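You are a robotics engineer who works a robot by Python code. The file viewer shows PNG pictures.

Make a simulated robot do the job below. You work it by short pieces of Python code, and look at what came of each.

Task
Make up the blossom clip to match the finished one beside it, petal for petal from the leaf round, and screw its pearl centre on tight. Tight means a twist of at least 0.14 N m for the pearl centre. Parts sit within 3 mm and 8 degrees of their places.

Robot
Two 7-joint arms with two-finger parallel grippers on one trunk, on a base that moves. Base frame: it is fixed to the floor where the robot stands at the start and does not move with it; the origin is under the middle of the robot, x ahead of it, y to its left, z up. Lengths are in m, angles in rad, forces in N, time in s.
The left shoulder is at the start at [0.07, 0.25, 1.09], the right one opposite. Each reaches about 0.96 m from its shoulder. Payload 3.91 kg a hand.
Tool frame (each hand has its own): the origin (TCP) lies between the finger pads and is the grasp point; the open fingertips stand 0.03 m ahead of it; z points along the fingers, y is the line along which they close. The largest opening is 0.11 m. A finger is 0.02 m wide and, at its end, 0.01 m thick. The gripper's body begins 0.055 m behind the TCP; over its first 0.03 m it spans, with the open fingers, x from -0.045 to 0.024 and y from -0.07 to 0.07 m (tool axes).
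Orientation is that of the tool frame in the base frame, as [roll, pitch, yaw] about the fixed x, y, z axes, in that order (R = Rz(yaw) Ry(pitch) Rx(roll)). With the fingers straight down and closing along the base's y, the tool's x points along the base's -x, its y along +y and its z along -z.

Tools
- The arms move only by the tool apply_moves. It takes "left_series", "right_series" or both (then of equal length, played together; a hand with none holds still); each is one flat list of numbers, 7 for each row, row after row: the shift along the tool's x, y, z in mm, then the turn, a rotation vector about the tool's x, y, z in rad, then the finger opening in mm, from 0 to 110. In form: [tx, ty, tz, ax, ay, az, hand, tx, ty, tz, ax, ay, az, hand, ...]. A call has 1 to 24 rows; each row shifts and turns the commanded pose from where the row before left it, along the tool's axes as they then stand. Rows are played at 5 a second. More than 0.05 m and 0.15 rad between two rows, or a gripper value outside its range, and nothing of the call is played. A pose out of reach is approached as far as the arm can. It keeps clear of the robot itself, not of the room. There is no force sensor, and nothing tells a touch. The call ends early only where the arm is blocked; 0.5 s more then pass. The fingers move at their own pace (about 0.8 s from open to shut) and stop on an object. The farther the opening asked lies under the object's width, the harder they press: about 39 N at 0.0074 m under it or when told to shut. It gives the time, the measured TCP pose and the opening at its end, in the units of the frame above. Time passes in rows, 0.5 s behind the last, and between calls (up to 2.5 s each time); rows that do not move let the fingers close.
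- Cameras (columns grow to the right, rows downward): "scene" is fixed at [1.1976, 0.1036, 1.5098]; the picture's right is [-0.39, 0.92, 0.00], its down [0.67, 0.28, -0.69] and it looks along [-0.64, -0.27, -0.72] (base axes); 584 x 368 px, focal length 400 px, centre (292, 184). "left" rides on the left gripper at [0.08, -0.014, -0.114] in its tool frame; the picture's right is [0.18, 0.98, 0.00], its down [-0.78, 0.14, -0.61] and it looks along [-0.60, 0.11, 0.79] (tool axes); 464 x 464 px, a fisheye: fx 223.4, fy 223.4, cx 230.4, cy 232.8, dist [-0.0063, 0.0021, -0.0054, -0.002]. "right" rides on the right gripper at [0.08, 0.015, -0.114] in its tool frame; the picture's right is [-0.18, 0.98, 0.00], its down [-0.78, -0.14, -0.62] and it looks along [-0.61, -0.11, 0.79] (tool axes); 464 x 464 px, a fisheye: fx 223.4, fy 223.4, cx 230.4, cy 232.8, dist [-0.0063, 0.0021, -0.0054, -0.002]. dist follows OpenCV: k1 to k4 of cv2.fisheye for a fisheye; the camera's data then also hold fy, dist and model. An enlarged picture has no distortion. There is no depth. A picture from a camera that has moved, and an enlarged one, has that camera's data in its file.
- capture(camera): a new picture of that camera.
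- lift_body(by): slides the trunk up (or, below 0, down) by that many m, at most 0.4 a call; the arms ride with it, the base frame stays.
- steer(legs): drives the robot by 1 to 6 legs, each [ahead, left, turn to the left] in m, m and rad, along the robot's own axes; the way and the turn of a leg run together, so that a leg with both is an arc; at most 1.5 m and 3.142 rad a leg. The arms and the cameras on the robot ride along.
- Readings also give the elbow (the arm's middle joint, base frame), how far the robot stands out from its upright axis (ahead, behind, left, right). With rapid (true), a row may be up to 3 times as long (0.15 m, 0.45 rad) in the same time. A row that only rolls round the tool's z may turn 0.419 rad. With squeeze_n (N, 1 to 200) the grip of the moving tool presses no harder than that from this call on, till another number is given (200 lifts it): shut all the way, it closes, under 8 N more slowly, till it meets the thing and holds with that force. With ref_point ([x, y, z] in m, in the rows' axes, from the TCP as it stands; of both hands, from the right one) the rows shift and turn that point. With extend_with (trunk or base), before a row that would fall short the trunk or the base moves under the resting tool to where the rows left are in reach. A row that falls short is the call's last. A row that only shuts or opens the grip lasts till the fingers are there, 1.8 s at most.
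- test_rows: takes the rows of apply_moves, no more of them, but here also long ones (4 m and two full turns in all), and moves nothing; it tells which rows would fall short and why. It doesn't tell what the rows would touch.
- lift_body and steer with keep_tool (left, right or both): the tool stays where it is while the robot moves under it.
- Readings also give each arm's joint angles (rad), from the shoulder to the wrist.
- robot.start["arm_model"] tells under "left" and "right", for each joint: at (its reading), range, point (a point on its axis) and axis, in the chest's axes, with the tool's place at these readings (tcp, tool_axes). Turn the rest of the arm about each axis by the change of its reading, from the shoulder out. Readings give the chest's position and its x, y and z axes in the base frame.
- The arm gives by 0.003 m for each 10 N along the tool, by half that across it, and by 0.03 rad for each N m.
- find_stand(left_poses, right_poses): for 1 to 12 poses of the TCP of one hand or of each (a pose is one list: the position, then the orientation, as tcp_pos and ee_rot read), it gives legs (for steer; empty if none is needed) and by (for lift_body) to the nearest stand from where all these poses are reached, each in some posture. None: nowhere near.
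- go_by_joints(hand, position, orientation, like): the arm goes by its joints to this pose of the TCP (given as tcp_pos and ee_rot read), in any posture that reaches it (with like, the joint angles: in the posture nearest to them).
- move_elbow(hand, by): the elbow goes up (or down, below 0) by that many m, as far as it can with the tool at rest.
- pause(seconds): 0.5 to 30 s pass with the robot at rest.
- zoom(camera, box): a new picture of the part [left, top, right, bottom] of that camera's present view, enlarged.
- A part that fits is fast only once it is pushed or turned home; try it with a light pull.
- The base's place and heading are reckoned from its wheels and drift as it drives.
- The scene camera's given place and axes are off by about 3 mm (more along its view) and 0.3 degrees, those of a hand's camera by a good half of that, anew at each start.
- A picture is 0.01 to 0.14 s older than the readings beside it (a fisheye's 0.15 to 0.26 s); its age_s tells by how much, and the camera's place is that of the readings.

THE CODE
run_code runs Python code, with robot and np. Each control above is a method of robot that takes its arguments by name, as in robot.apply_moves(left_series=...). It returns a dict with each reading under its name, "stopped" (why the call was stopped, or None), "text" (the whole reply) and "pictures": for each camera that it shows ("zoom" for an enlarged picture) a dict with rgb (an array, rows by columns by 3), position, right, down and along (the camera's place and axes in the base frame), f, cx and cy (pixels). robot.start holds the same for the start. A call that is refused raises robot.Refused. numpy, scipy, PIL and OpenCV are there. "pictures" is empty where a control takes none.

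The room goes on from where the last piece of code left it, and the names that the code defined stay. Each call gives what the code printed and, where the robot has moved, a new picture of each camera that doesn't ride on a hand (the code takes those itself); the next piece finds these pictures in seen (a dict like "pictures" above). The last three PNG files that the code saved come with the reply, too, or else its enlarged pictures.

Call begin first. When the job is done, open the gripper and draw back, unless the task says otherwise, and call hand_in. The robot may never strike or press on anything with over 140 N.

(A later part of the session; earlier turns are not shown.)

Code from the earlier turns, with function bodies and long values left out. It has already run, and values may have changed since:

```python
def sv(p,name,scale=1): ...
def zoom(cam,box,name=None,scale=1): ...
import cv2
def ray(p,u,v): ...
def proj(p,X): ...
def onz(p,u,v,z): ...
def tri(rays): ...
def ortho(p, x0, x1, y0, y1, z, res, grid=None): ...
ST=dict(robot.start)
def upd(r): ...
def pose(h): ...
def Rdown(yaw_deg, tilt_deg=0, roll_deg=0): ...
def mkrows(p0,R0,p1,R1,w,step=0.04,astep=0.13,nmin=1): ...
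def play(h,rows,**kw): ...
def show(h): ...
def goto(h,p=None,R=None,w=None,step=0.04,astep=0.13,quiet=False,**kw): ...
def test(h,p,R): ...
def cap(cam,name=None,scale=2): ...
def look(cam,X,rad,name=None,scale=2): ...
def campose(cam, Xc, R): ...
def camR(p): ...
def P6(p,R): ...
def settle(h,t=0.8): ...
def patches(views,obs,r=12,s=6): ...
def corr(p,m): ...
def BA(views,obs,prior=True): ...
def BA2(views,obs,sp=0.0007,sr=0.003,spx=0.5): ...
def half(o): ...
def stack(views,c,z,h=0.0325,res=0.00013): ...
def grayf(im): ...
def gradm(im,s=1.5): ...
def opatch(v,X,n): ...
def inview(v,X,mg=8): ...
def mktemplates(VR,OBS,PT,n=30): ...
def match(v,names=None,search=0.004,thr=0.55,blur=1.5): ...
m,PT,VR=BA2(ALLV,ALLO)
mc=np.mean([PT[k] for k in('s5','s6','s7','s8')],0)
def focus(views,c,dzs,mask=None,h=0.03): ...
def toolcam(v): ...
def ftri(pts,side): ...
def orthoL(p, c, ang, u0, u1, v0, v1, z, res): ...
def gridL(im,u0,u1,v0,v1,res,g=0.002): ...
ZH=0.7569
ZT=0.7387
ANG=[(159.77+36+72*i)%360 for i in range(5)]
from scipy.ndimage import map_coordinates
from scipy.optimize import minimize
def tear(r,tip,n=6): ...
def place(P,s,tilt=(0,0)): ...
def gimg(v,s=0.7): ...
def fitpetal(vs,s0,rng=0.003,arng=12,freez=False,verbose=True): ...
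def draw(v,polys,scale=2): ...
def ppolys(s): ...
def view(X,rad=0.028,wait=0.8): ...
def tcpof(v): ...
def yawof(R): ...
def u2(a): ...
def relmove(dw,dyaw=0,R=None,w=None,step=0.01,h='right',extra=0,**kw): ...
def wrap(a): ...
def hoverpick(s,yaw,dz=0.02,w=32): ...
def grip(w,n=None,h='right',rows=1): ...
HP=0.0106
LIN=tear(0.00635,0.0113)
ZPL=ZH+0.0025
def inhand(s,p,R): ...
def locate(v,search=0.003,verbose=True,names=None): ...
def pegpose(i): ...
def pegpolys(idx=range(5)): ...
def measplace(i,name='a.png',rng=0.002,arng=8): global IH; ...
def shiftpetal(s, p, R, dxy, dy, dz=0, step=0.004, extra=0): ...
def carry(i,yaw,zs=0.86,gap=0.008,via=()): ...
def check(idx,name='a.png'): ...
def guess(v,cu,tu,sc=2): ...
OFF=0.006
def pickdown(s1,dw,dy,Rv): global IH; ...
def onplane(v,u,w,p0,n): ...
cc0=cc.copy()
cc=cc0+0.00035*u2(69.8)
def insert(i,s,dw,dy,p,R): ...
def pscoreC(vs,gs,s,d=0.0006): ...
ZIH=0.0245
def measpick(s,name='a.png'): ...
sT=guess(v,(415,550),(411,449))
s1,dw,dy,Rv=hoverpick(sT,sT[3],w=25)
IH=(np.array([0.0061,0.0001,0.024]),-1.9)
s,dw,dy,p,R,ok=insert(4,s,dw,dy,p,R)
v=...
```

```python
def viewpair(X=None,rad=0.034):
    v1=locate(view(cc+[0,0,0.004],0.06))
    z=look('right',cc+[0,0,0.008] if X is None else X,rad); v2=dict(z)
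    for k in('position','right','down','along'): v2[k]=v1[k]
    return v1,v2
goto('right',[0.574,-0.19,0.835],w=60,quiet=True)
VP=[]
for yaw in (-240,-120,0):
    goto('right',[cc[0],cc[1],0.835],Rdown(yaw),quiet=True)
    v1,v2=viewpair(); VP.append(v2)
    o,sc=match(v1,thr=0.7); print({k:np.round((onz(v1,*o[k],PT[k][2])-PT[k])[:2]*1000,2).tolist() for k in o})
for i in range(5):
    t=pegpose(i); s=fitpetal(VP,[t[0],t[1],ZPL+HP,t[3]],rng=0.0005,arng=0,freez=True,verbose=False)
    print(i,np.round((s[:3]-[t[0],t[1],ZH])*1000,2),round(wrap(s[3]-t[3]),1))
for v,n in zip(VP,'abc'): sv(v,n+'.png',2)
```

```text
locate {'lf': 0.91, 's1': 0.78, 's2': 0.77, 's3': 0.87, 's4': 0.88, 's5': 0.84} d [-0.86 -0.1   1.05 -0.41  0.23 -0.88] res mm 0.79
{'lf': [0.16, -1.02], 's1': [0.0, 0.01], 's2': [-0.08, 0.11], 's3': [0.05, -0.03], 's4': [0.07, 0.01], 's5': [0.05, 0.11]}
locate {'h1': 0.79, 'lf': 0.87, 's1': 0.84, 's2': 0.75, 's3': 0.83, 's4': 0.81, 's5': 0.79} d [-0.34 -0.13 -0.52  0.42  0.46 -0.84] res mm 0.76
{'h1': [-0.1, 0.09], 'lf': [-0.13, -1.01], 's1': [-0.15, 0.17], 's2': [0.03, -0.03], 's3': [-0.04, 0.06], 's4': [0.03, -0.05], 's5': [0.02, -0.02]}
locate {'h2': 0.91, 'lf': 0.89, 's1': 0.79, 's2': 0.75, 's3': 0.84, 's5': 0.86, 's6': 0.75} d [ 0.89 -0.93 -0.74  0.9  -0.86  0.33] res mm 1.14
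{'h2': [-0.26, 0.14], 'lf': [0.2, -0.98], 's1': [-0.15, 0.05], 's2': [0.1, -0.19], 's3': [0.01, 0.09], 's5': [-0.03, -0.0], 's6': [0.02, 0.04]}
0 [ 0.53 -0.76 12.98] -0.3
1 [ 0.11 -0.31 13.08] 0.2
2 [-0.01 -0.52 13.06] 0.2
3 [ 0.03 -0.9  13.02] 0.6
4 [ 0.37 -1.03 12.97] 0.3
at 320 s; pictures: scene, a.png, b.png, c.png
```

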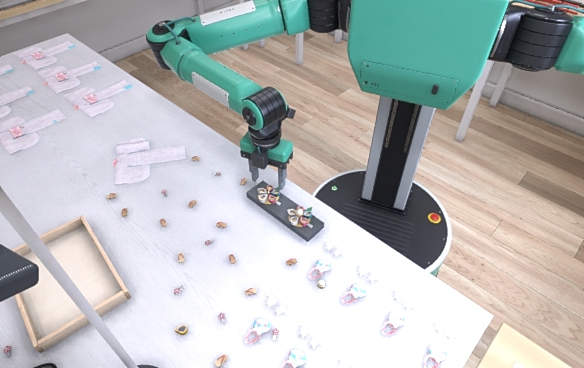

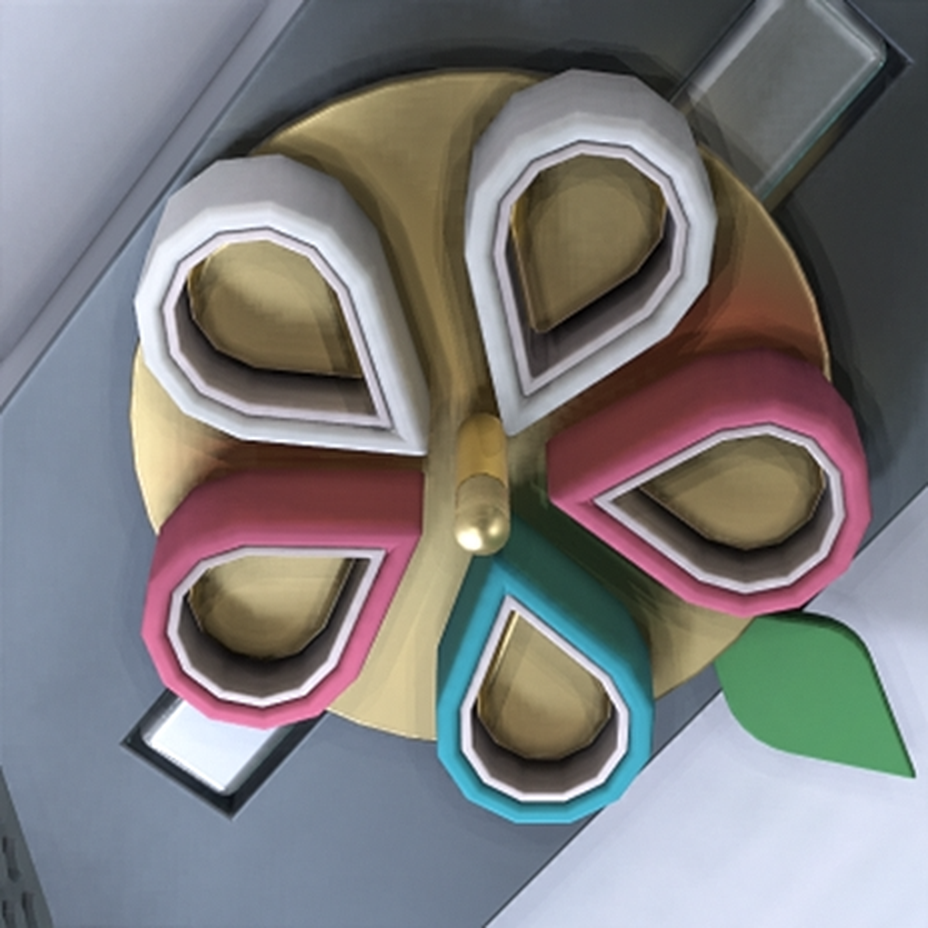

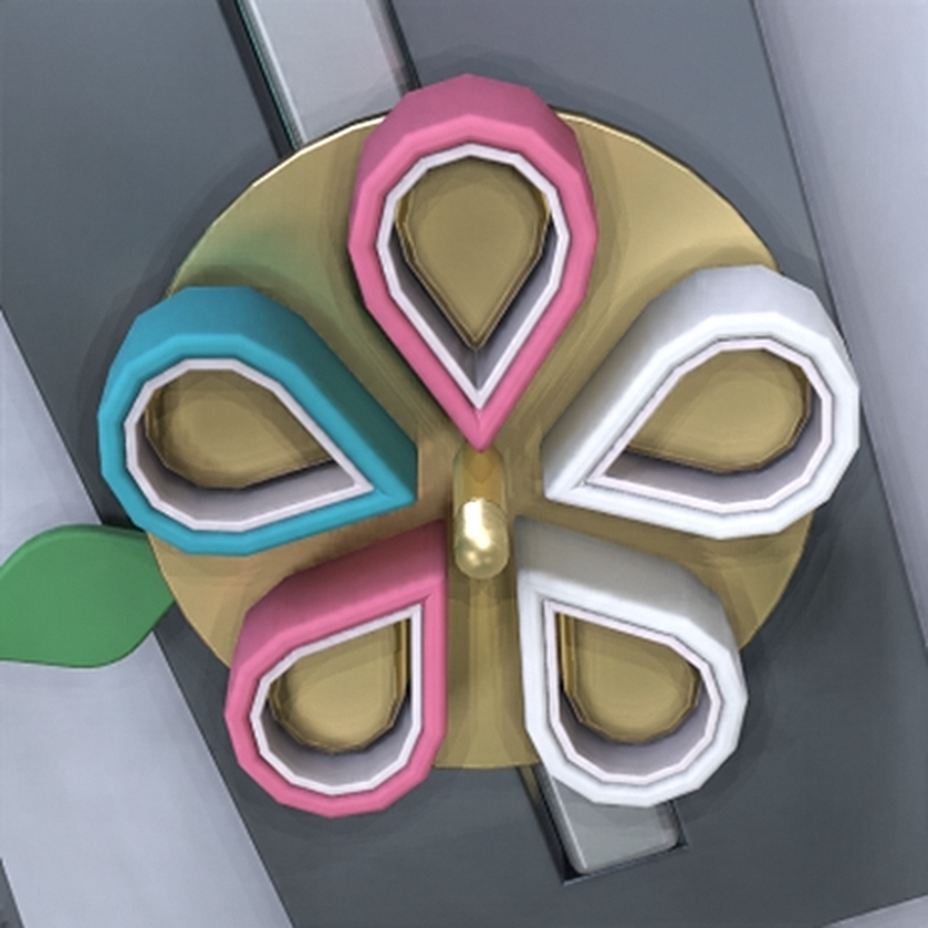

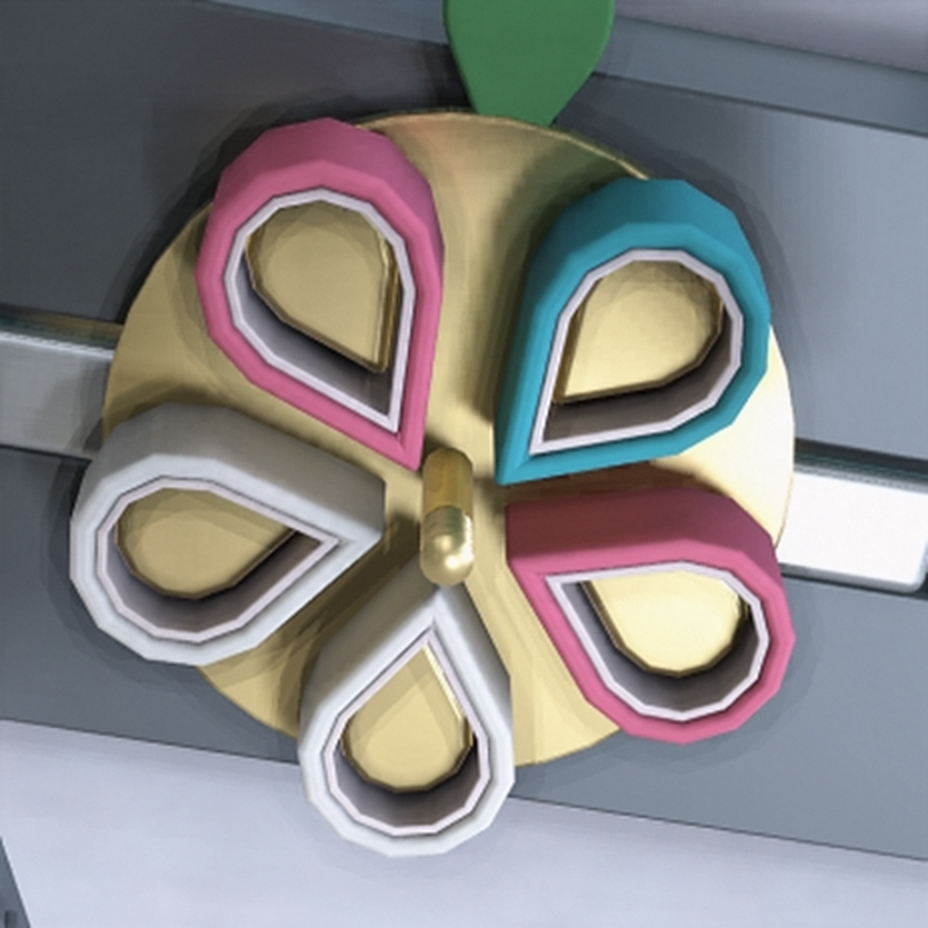

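```python
X,res=tri([ray(VP[0],482/2,529/2),ray(VP[1],481/2,552/2),ray(VP[2],447/2,559/2)]); print('dome centre',X,res,(X-cc)*1000, (X-cc0)*1000)
Xb,res=tri([ray(VP[0],481/2,438/2),ray(VP[2],448/2,471/2)]); print('base',Xb,res)
Xt,res=tri([ray(VP[0],482/2,499/2),ray(VP[2],447/2,529/2)]); print('thread start',Xt,res)
POST=X.copy()
PT['lf']=PT['lf']+[0.0001,-0.001,0]; cc=np.r_[X[:2],ZH]
goto('right',[0.55,-0.18,0.87],Rdown(-20,20),w=110,quiet=True)
test('right',[0.52,-0.125,0.81],Rdown(-20,48))
goto('right',[0.52,-0.125,0.81],Rdown(-20,48))
v1=view(mc+[0,0,0.012],0.035); sv(v1,'a.png',2)
v2=view(cc+[0,0,0.012],0.035,wait=0); sv(v2,'b.png',2)
LOWM=v1; LOWC=v2
```

```text
dome centre [ 0.5891 -0.2122  0.7756] [0.06, 0.09, 0.07] [ 0.0915 -0.807  18.7349] [ 0.2123 -0.4786 18.7349]
base [ 0.5891 -0.2122  0.7595] [0.01, 0.01]
thread start [ 0.589  -0.2122  0.7705] [0.01, 0.01]
right hand would fall short: row 1, 2 (row 1: joint 4 at its end (1 is at the shoulder); short by 0.019 m and 0.105 rad; another posture of the arm reaches the last pose; with extend_with the robot looks for a place from which the rows are in reach)
right t 322.4 pos [ 0.5428 -0.1615  0.8522] yaw -20.08 z [ 0.4463 -0.1628 -0.88  ] w 0.1098 q [ 1.25  0.82 -1.53  2.51 -2.33  1.84 -1.19]
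at 323 s; pictures: scene, a.png, b.png
```

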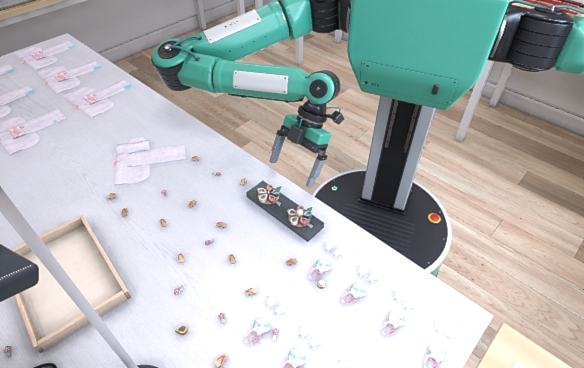

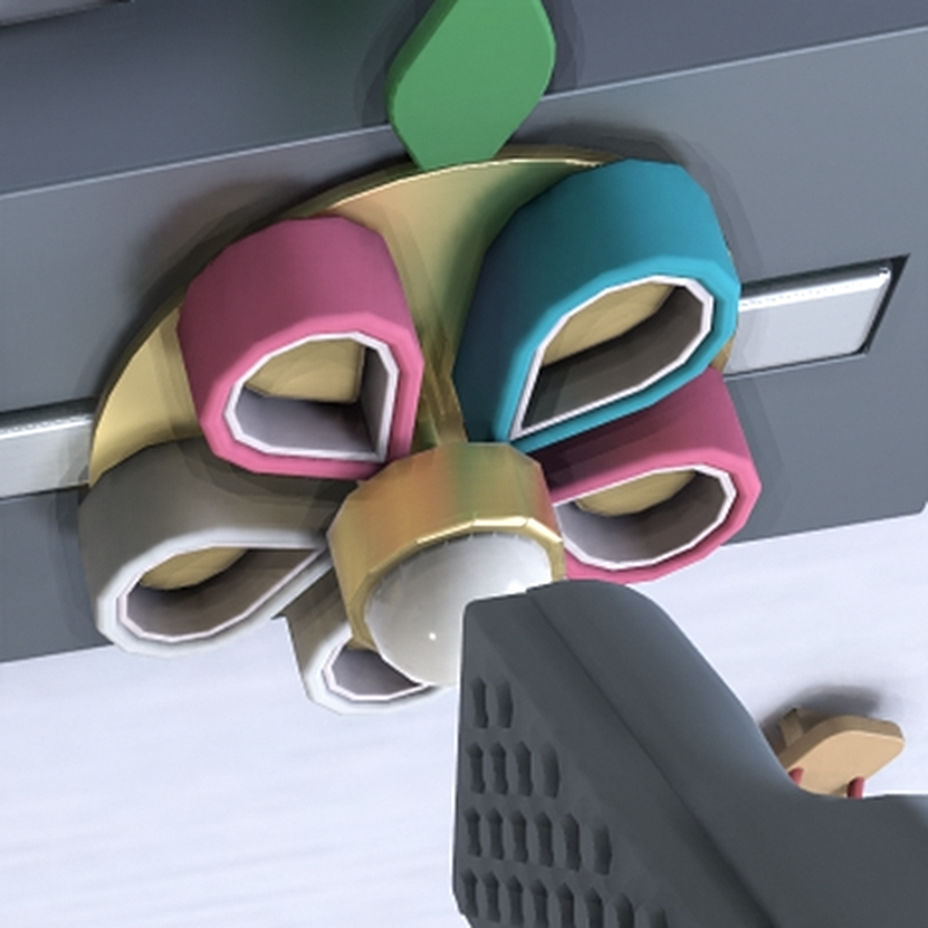

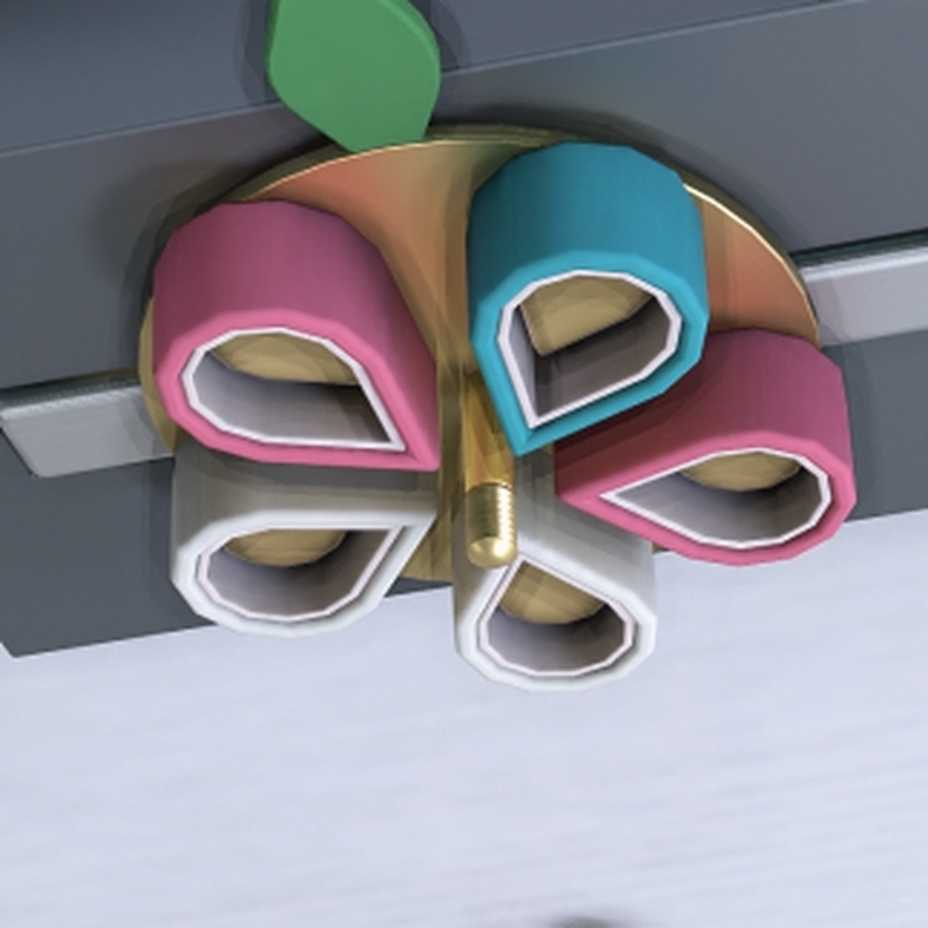

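```python
goto('right',[0.62,-0.13,0.90],Rdown(-20),w=40)
goto('right',[0.765,-0.006,0.85],Rdown(-20))
v=view([0.765,-0.006,ZT+0.006],0.05); sv(v,'a.png',2); PV=[v]
sv(ortho(v,0.715,0.815,-0.056,0.044,ZT+0.004,0.00012,0.01),'b.png')
bx=(-0.012,0.012,-0.012,0.012)
sv(np.vstack([np.hstack([gridL(orthoL(v,mc,0,*bx,ZH+dz,0.00005),*bx,0.00005) for v in VR[5:8]]) for dz in (0.022,0.0137)]),'c.png')
```

```text
right t 324.5 pos [ 0.6217 -0.1289  0.901 ] yaw -19.97 z [-0.0015 -0.0012 -1.    ] w 0.0916 q [ 1.34  0.73 -1.3   2.08 -1.67  1.75 -1.48]
right t 326.2 pos [ 0.7627 -0.0099  0.8495] yaw -20.14 z [ 0.0043  0.0001 -1.    ] w 0.0679 q [ 1.35  0.33 -1.38  1.48 -1.8   1.66 -1.68]
at 328 s; pictures: scene, a.png, b.png, c.png
```

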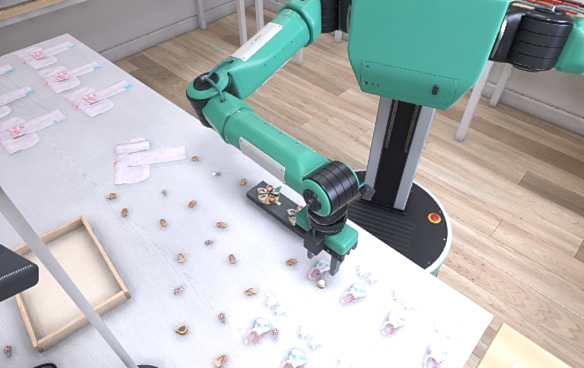

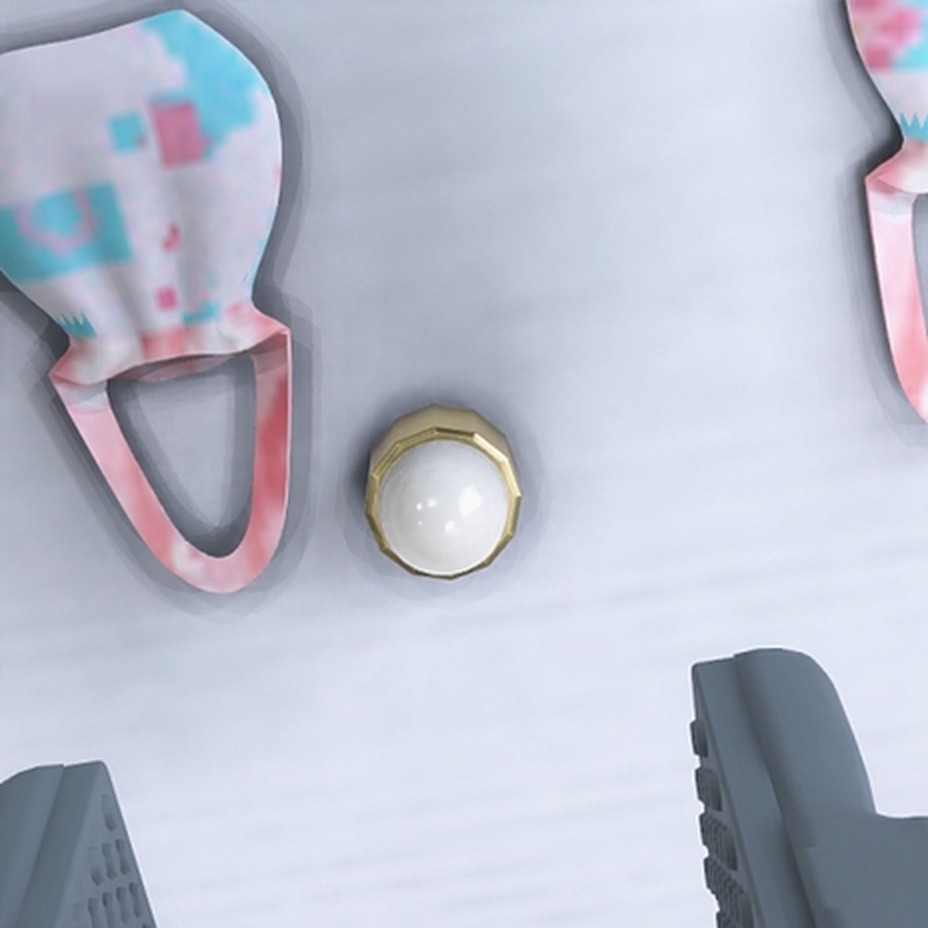

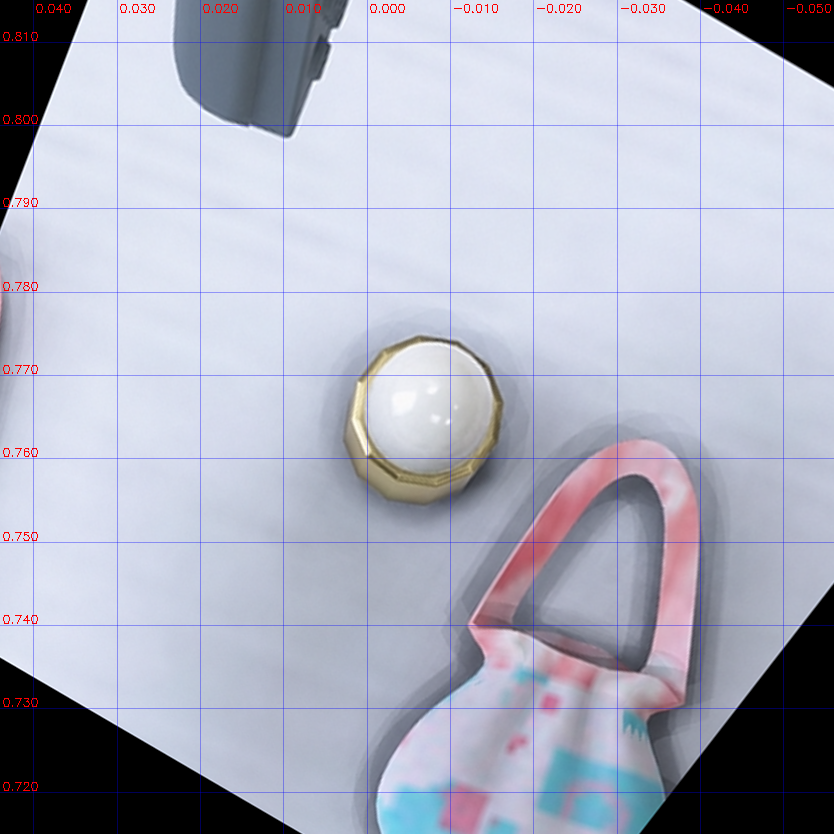

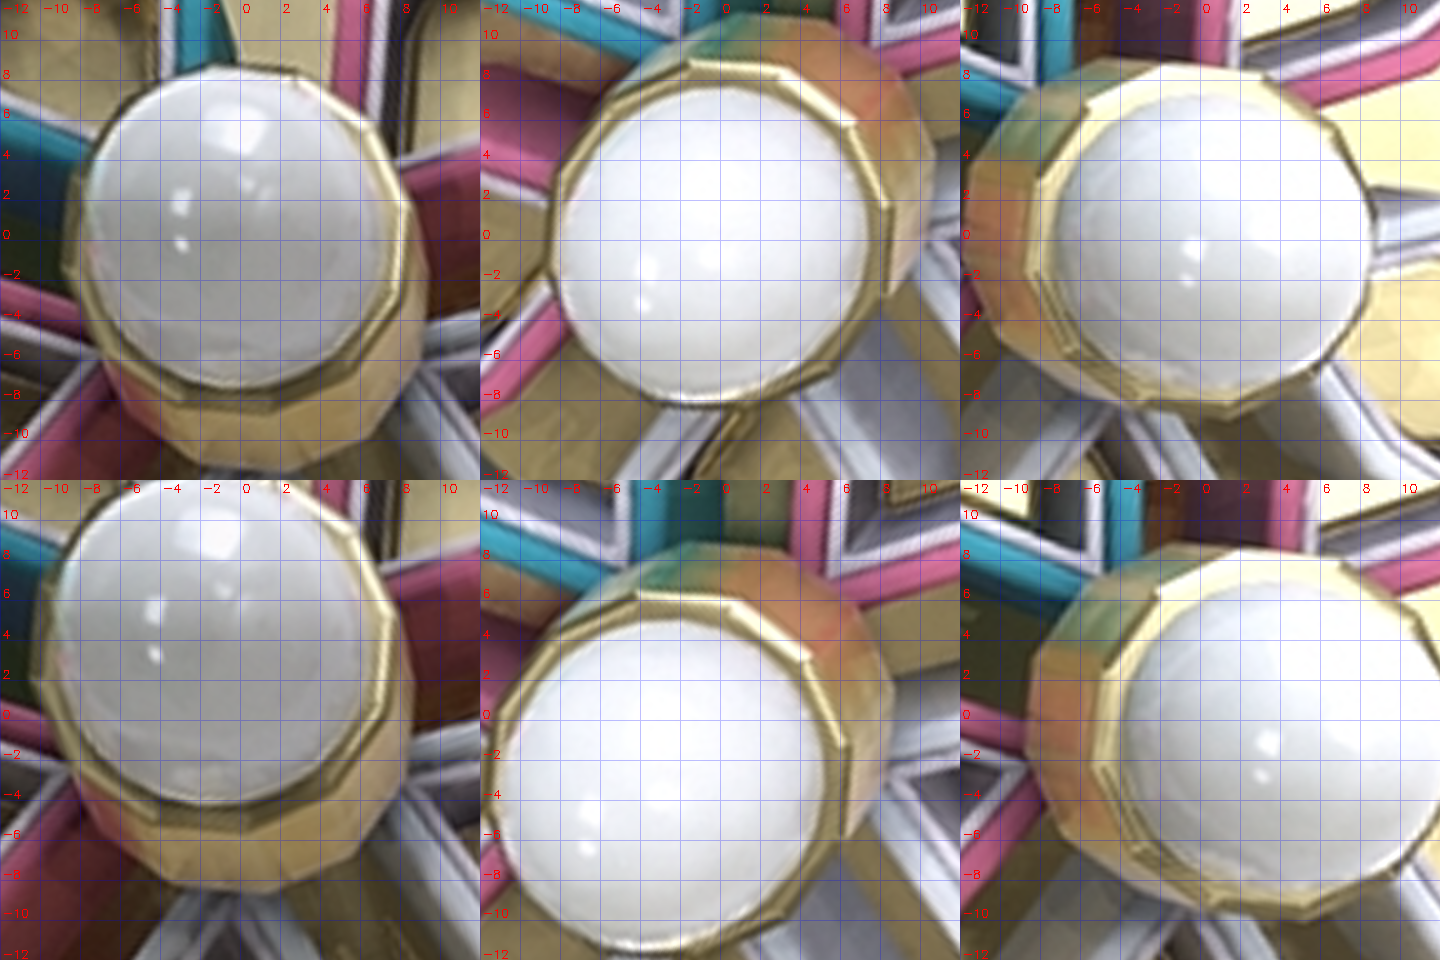

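```python
from scipy.spatial import ConvexHull
RC=0.0088; HC=0.0084
a12=np.radians(np.arange(13)*30); G12=np.c_[np.cos(a12),np.sin(a12)]
def npolys(s):  # s: x,y,z(top of collar),vertex angle
    return [(place(G12*RC,s),(0,200,0)),(place(G12*RC,np.add(s,[0,0,-HC,0])),(0,0,255))]
def gold(v):
    im=v['rgb'].astype(np.float32)+10
    return cv2.GaussianBlur(np.clip(np.log(im[...,0]/im[...,2]),-0.1,0.25),(0,0),0.8)
def nscore(v,g,s):
    P=np.vstack([proj(v,place(G12[:12]*RC,s)),proj(v,place(G12[:12]*RC,np.add(s,[0,0,-HC,0])))])
    H=P[ConvexHull(P).vertices]; c=H.mean(0); tot=[];wt=[]
    for p,q in zip(H,np.roll(H,-1,0)):
        L=np.linalg.norm(q-p); t=(q-p)/max(L,1e-6); n=np.array([t[1],-t[0]]); n*=np.sign(n@(p-c))
        S=p+np.outer((np.arange(8)+.5)/8,q-p)
        a=map_coordinates(g,(S-1.2*n-0.5).T[::-1],order=1,mode='nearest'); b=map_coordinates(g,(S+1.2*n-0.5).T[::-1],order=1,mode='nearest')
        tot.append(np.mean(a-b)); wt.append(L)
    return np.average(tot,weights=wt)
def fitnut(v,s0,rng=0.002,arng=15,freez=False):
    g=gold(v); s0=np.array(s0,float); c=[]
    for dx in np.arange(-rng,rng+1e-9,0.0003):
        for dy in np.arange(-rng,rng+1e-9,0.0003):
            for da in np.arange(-arng,arng+1e-9,6):
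                s=s0+[dx,dy,0,da]; c.append((nscore(v,g,s),tuple(s)))
    c.sort(reverse=True); best=None; sc=np.array([1e-3,1e-3,1e-3 if freez else 0,10])
    for _,s in c[:4]:
        s=np.array(s)
        r=minimize(lambda x:-nscore(v,g,s+x*sc),np.zeros(4),method='Nelder-Mead',options=dict(initial_simplex=np.vstack([np.zeros(4),np.eye(4)*0.2]),xatol=0.005,fatol=1e-6))
        if best is None or r.fun<best[0]: best=(r.fun,s+r.x*sc)
    print('nut',np.round(best[1],5),'score %.3f'%-best[0]); return best[1]
c=onz(PV[0],443/2,502/2,ZT+HC); sN=fitnut(PV[0],[*c,5]); sv(draw(PV[0],npolys(sN)),'b.png')
yawN=min([sN[3]+15+30*k-90 for k in range(-6,6)],key=lambda y:abs(y+127)); print(yawN)
goto('right',[sN[0],sN[1],0.83],Rdown(yawN),w=30)
goto('right',[sN[0],sN[1],ZT+0.03+0.022],Rdown(yawN),step=0.012)
v=view(sN[:3]); PV.append(v); s1=fitnut(v,sN); s2=fitnut(v,s1,rng=0.0003,arng=0,freez=True)
p,R=tcpof(v); print(p,pose('right')[0],yawof(R),inhand(s1,p,R),ST['right_width']); sv(draw(v,npolys(s1)),'a.png')
```

```text
nut [ 0.7644 -0.0066  0.7471  5.7082] score 0.196
-129.29178472984293
right t 331.2 pos [ 0.7646 -0.0046  0.8309] yaw -129.41 z [ 0.0074  0.0017 -1.    ] w 0.0317 q [ 1.23  0.29 -1.25  1.46 -1.93  1.73  0.2 ]
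right t 332.8 pos [ 0.7644 -0.0066  0.7903] yaw -129.18 z [-0.0062  0.0012 -1.    ] w 0.0321 q [ 1.19  0.29 -1.29  1.43 -1.96  1.68  0.17]
nut [ 0.7639 -0.0082  0.7471  7.6344] score 0.135
nut [ 0.7648 -0.0073  0.7495  6.8235] score 0.176
[ 0.7642 -0.0047  0.7916] [ 0.7652 -0.0055  0.791 ] -129.13273712304826 (array([-0.0026,  0.0021,  0.0445]), np.float64(136.7671754407881)) 0.0321
at 334 s; pictures: scene, b.png, a.png
```

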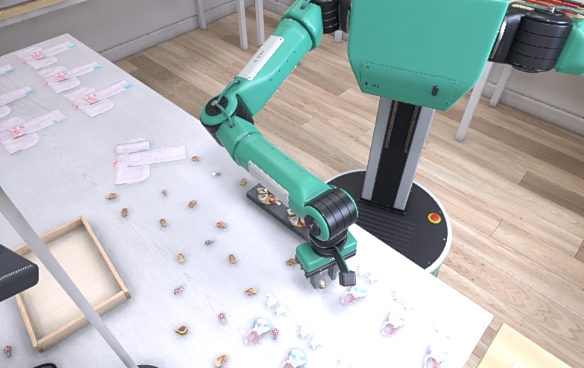

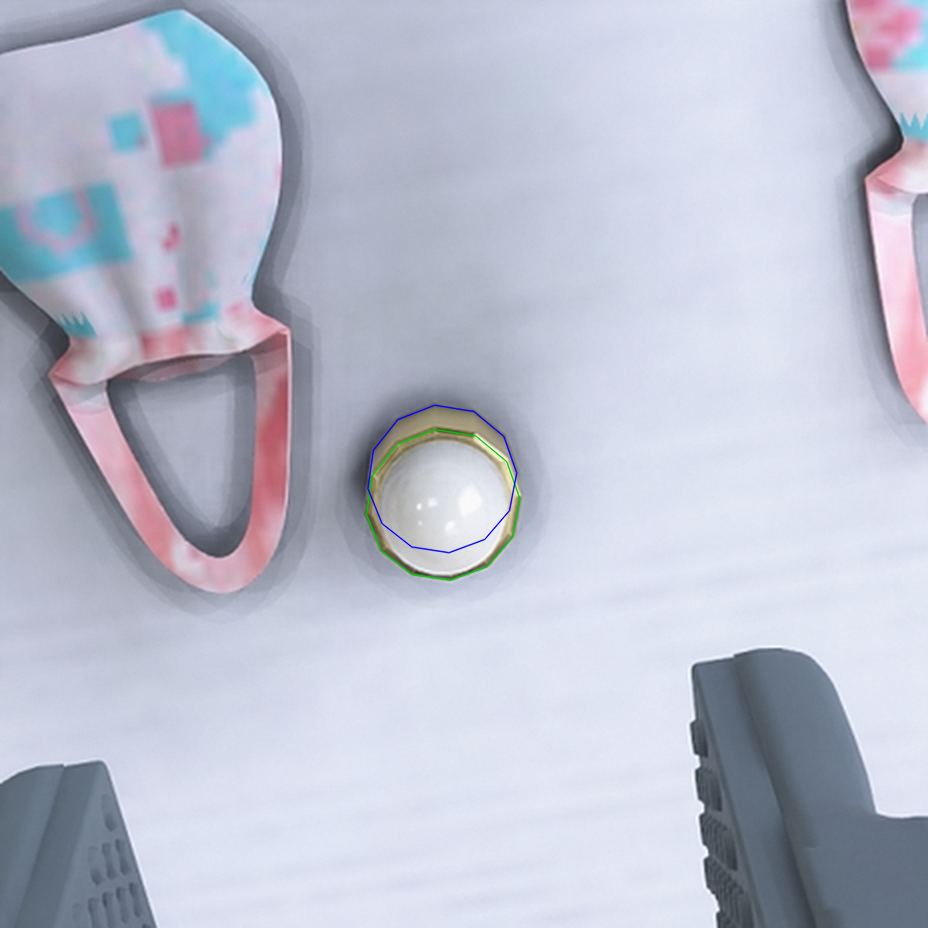

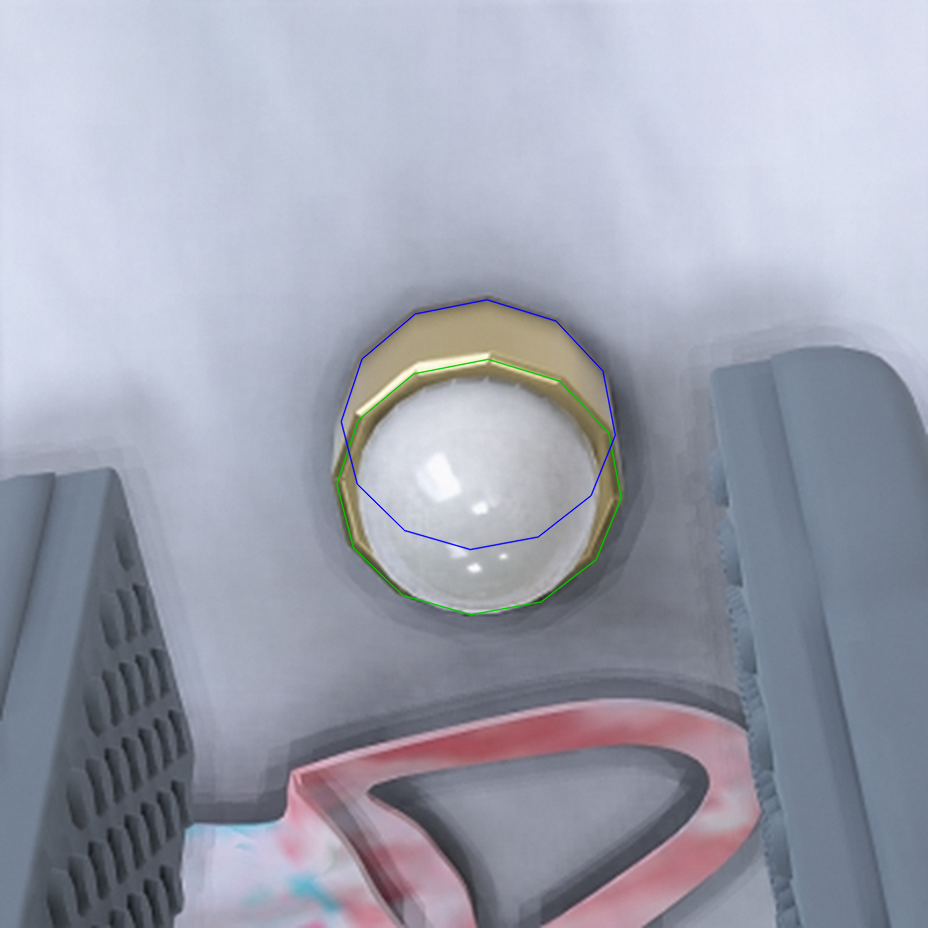

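```python
RC=0.0089; HC=0.0083
def measnut(s,name='a.png',rng=0.002):
    v=view(np.array(s[:3])); p,R=tcpof(v)
    pr=pose('right')[0]; dz=(pr[2]-p[2])/2; v=dict(v); v['position']=v['position']+[0,0,dz]; p=p+[0,0,dz]
    s1=fitnut(v,[s[0],s[1],ZT+HC,s[3]],rng=rng,arng=6); s2=fitnut(v,s1,rng=0.0003,arng=0,freez=True)
    tgt=np.array([s1[0],s1[1],ZT+0.032]); dy=(s1[3]+15-yawof(R)+15)%30-15
    print('tcp',p,'tilt',R.as_matrix()[:2,2],'in hand',inhand(s1,p,R)[0],inhand(s2,p,R)[0],'need',(tgt-p)*1000,'dyaw %.1f'%dy)
    sv(draw(v,npolys(s1)),name); return s1,tgt-p,dy,R
s1,dw,dy,R=measnut(s1)
relmove([dw[0],dw[1],dw[2]+0.01],dy,R,step=0.004,extra=1,w=26)
s1,dw,dy,R=measnut(s1)
relmove(dw,dy,R,step=0.003,extra=1)
s1,dw,dy,R=measnut(s1)
```

```text
nut [ 0.7636 -0.0075  0.747   6.8971] score 0.178
nut [ 0.7637 -0.0075  0.7472  6.8974] score 0.178
tcp [ 0.7636 -0.0043  0.7911] tilt [0.0003 0.0005] in hand [-0.0025  0.002   0.044 ] [-0.0024  0.002   0.0439] need [  0.0097  -3.1962 -20.3513] dyaw 1.0
nut [ 0.765  -0.0072  0.747   6.7943] score 0.173
nut [ 0.765  -0.0072  0.747   6.7876] score 0.173
tcp [ 0.7651 -0.0091  0.7795] tilt [-0.0042 -0.0008] in hand [ 0.0016 -0.0012  0.0325] [ 0.0016 -0.0012  0.0325] need [-0.0745  1.9404 -8.7713] dyaw 0.0
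nut [ 0.764  -0.0079  0.747   6.9797] score 0.165
nut [ 0.7641 -0.0078  0.7471  7.077 ] score 0.165
tcp [ 0.7636 -0.0078  0.7704] tilt [-0.0023 -0.0014] in hand [0.0003 0.0004 0.0234] [0.0003 0.0004 0.0233] need [ 0.4318 -0.0856  0.3194] dyaw 0.2
at 338 s; pictures: scene, a.png
```

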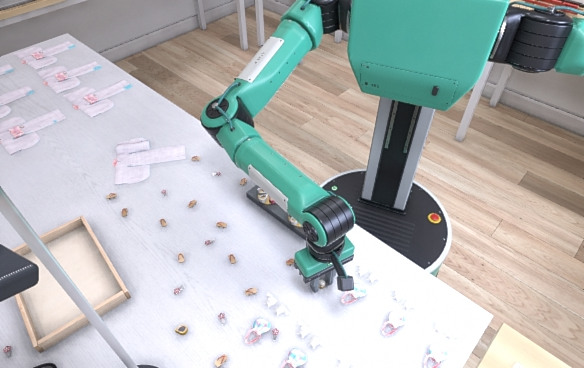

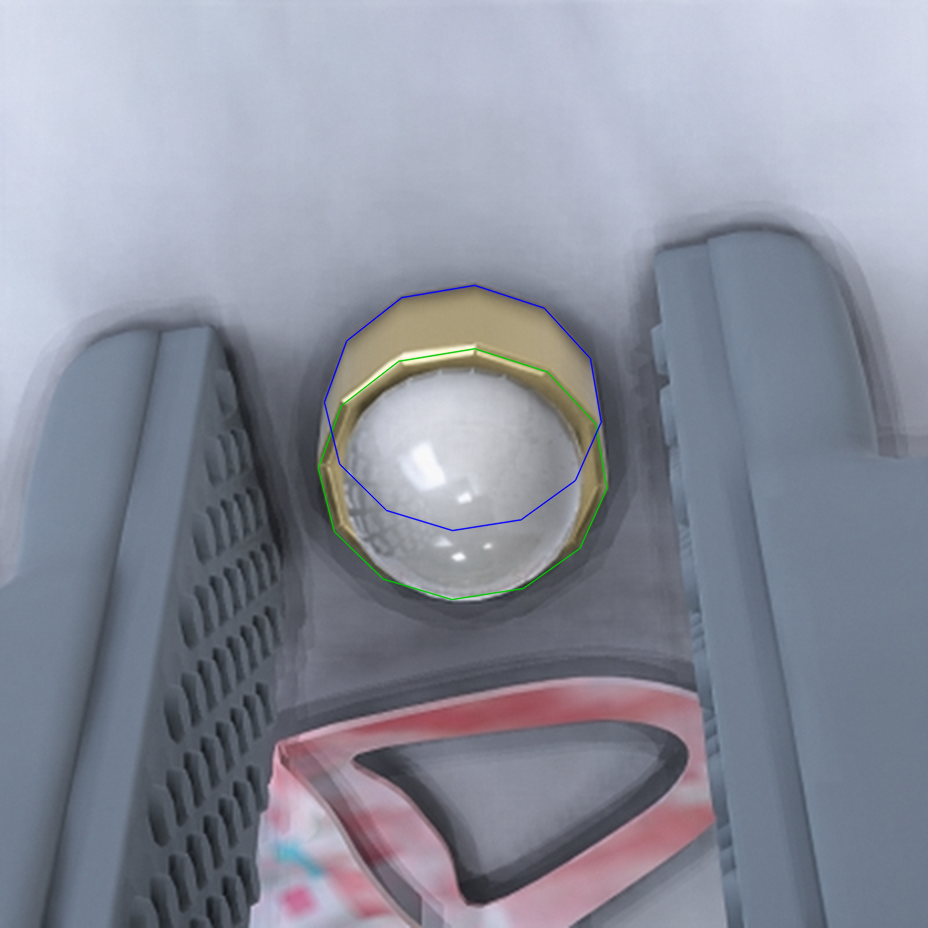

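```python
grip(0,14); settle('right',0.5)
s1,dw,dy,R=measnut(s1,'c.png')
relmove([0,0,0.02],0,R,step=0.007)
v=view(s1[:3]+[0,0,0.02]); p,R=tcpof(v)
s=fitnut(v,[*(p+R.apply([0.0003,0.0002,0.0234])),s1[3]],rng=0.001,arng=6); sf=fitnut(v,s,rng=0.0003,arng=0,freez=True)
print(inhand(s,p,R),inhand(sf,p,R),ST['right_width']); sv(draw(v,npolys(s)),'b.png')
IH=inhand(s,p,R)
goto('right',[0.764,-0.008,0.86],quiet=True)
goto('right',[0.68,-0.11,0.86],Rdown(-45),quiet=True)
R=Rdown(45); pt=np.array([cc[0],cc[1],0.7776+0.008+HC])-R.apply(IH[0])
goto('right',[pt[0],pt[1],0.86],R,quiet=True)
goto('right',pt+[0,0,0.015],R,step=0.02,quiet=True)
goto('right',pt,R,step=0.007)
def postpolys():
    a=np.linspace(0,2*np.pi,25); C=np.c_[np.cos(a),np.sin(a)]*0.002
    return [(place(C,[cc[0],cc[1],z,0]),(255,255,0)) for z in (0.7705,0.7756)]
def measpost(name='a.png',verbose=True):
    v1=locate(view(cc+[0,0,0.004],0.06),verbose=verbose); p,R=tcpof(v1)
    pos=p+R.apply(IH[0]); s=np.r_[pos,yawof(R)+IH[1]]
    z=look('right',pos-[0,0,0.006],0.028); v2=dict(z)
    for k in('position','right','down','along'): v2[k]=v1[k]
    bot=p+R.apply(IH[0]+[0,0,HC])
    dw=np.r_[cc[:2]-bot[:2],0]
    print('tcp',p,'yaw %.1f'%yawof(R),'tilt',R.as_matrix()[:2,2],'nut bottom z %.4f'%bot[2],'need',dw[:2]*1000,'w',ST['right_width'],'q7',ST['right_joint angles'][6])
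    pl=[(place(LIN[0],np.r_[pegpose(i)[:2],ZH+0.013,ANG[i]]),(255,0,0)) for i in range(5)]
    sv(np.hstack([draw(v1,pl),draw(v2,npolys(s)+postpolys())]),name)
    return dw,bot,p,R,v2
dw,bot,p,R,v=measpost()
```

```text
width 0.0167
nut [ 0.7646 -0.0074  0.747   7.0405] score 0.124
nut [ 0.765  -0.0071  0.748   7.3921] score 0.131
tcp [ 0.7649 -0.0072  0.7717] tilt [-0.0047  0.0024] in hand [-0.0004 -0.      0.0247] [0.0002 0.0001 0.0237] need [-0.3521 -0.2411 -1.0009] dyaw 0.3
nut [ 0.7646 -0.0081  0.768   7.4964] score 0.104
nut [ 0.7643 -0.0084  0.7672  7.6309] score 0.106
(array([0.0003, 0.0002, 0.0234]), np.float64(135.73692057782705)) (array([-0.0001,  0.0001,  0.0242]), np.float64(135.8714873728769)) 0.0167
right t 351.0 pos [ 0.5892 -0.2123  0.817 ] yaw 44.61 z [ 0.0032 -0.0019 -1.    ] w 0.0167 q [ 1.2   0.99 -1.39  2.18 -1.82  1.58 -2.75]
locate {'h2': 0.9, 'lf': 0.88, 's1': 0.74, 's2': 0.76} d [ 0.14 -0.2   0.24  0.17  0.13  0.91] res mm 0.26
tcp [ 0.5883 -0.2126  0.8166] yaw 44.6 tilt [0.0039 0.0008] nut bottom z 0.7849 need [0.9881 0.4639] w 0.0167 q7 -2.749
at 352 s; pictures: scene, c.png, b.png, a.png
```

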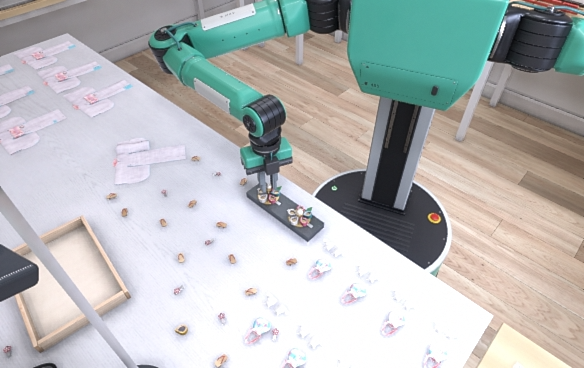

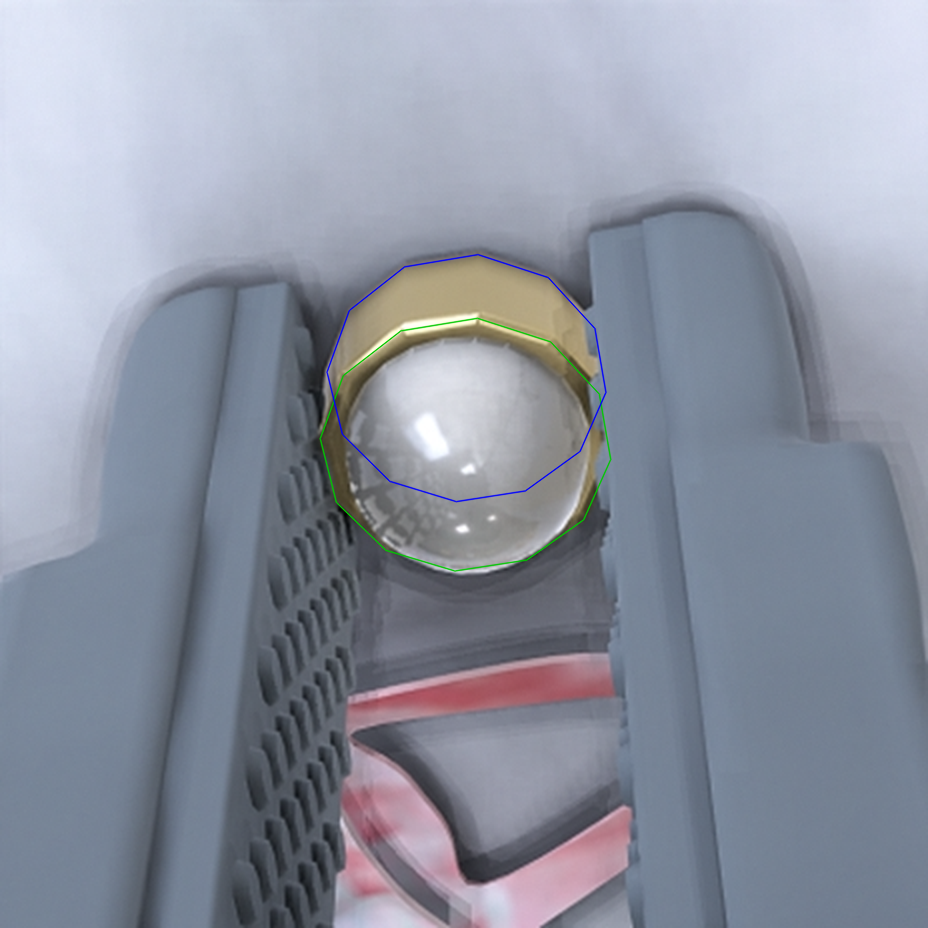

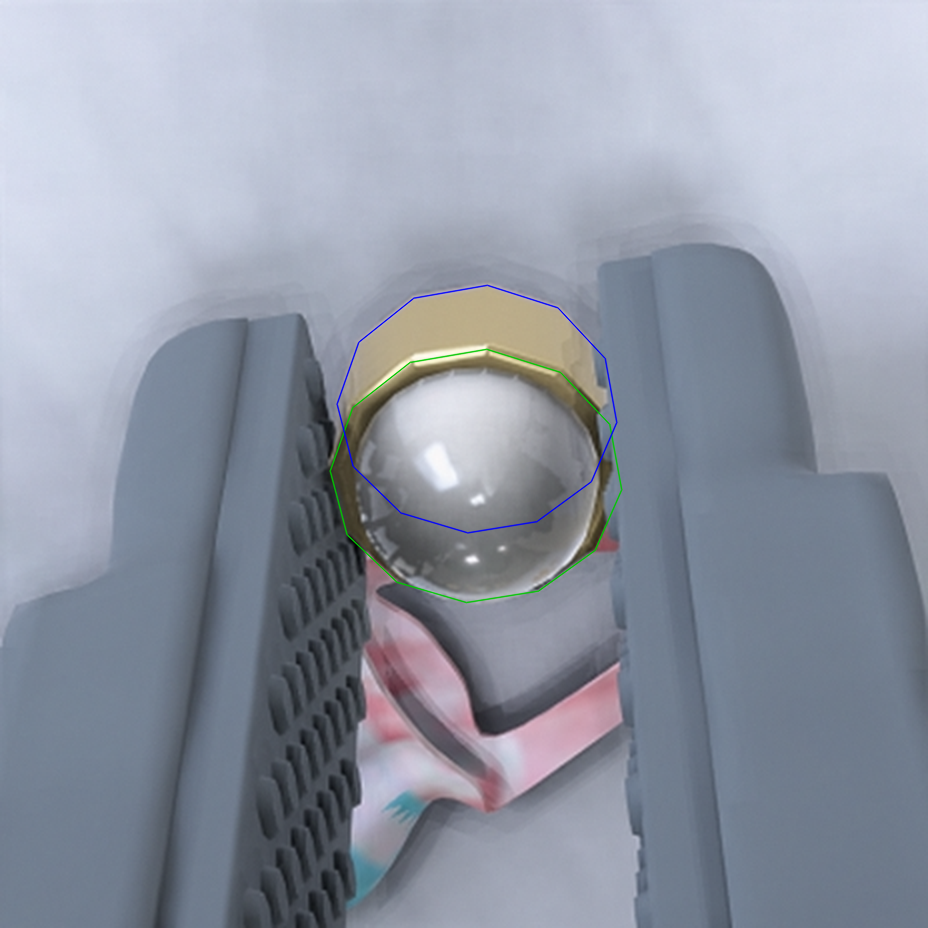

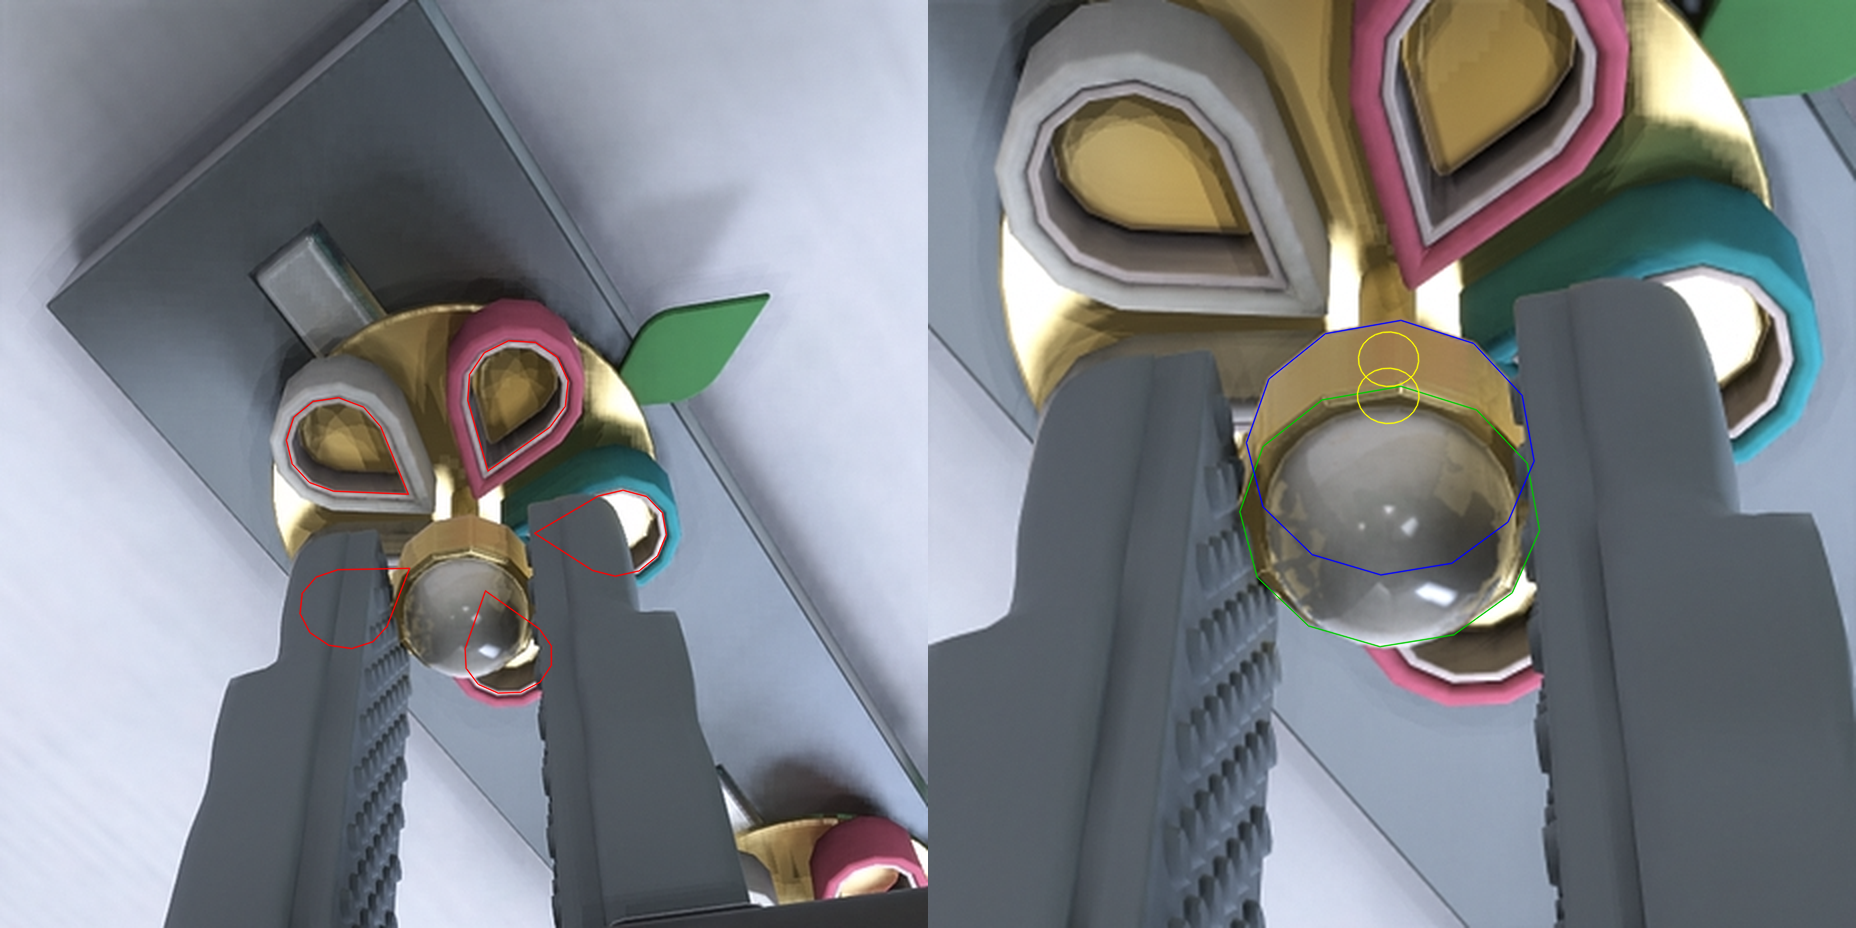

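```python
IH=(np.array([0.0002,0.0002,0.0237]),IH[1])
relmove([dw[0],dw[1],0.7795-bot[2]],0,R,step=0.002,extra=1)
dw,bot,p,R,v=measpost()
for k in range(3):
    if np.linalg.norm(dw[:2])<0.0004: break
    relmove(dw*0.7,0,R,extra=1); dw,bot,p,R,v=measpost()
```

```text
locate {'h2': 0.89, 'lf': 0.88, 's1': 0.73, 's2': 0.75} d [-0.06  0.11  0.33 -0.51 -0.63  0.31] res mm 0.18
tcp [ 0.5881 -0.212   0.8112] yaw 44.5 tilt [ 0.0038 -0.0006] nut bottom z 0.7792 need [ 1.1282 -0.1976] w 0.0167 q7 -2.749
locate {'h2': 0.88, 'lf': 0.88, 's2': 0.74, 's5': 0.7} d [ 1.13 -0.66  0.63  1.68  0.59 -0.12] res mm 0.21
tcp [ 0.5904 -0.2118  0.8108] yaw 44.6 tilt [ 0.0029 -0.0009] nut bottom z 0.7788 need [-1.108  -0.3296] w 0.0167 q7 -2.752
locate {'h2': 0.9, 'lf': 0.88, 's1': 0.73, 's2': 0.75} d [-0.17 -0.52  0.6   0.37 -0.17  0.2 ] res mm 0.27
tcp [ 0.5889 -0.2123  0.8109] yaw 44.6 tilt [0.0019 0.0005] nut bottom z 0.7789 need [0.4415 0.0866] w 0.0167 q7 -2.751
locate {'h2': 0.89, 'lf': 0.88, 's1': 0.71, 's2': 0.74, 's5': 0.7} d [ 0.17  0.06  0.96  0.37 -0.07  0.38] res mm 0.32
tcp [ 0.59   -0.2126  0.8112] yaw 44.6 tilt [0.003  0.0008] nut bottom z 0.7792 need [-0.7478  0.4122] w 0.0167 q7 -2.752
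at 358 s; pictures: scene, a.png
```

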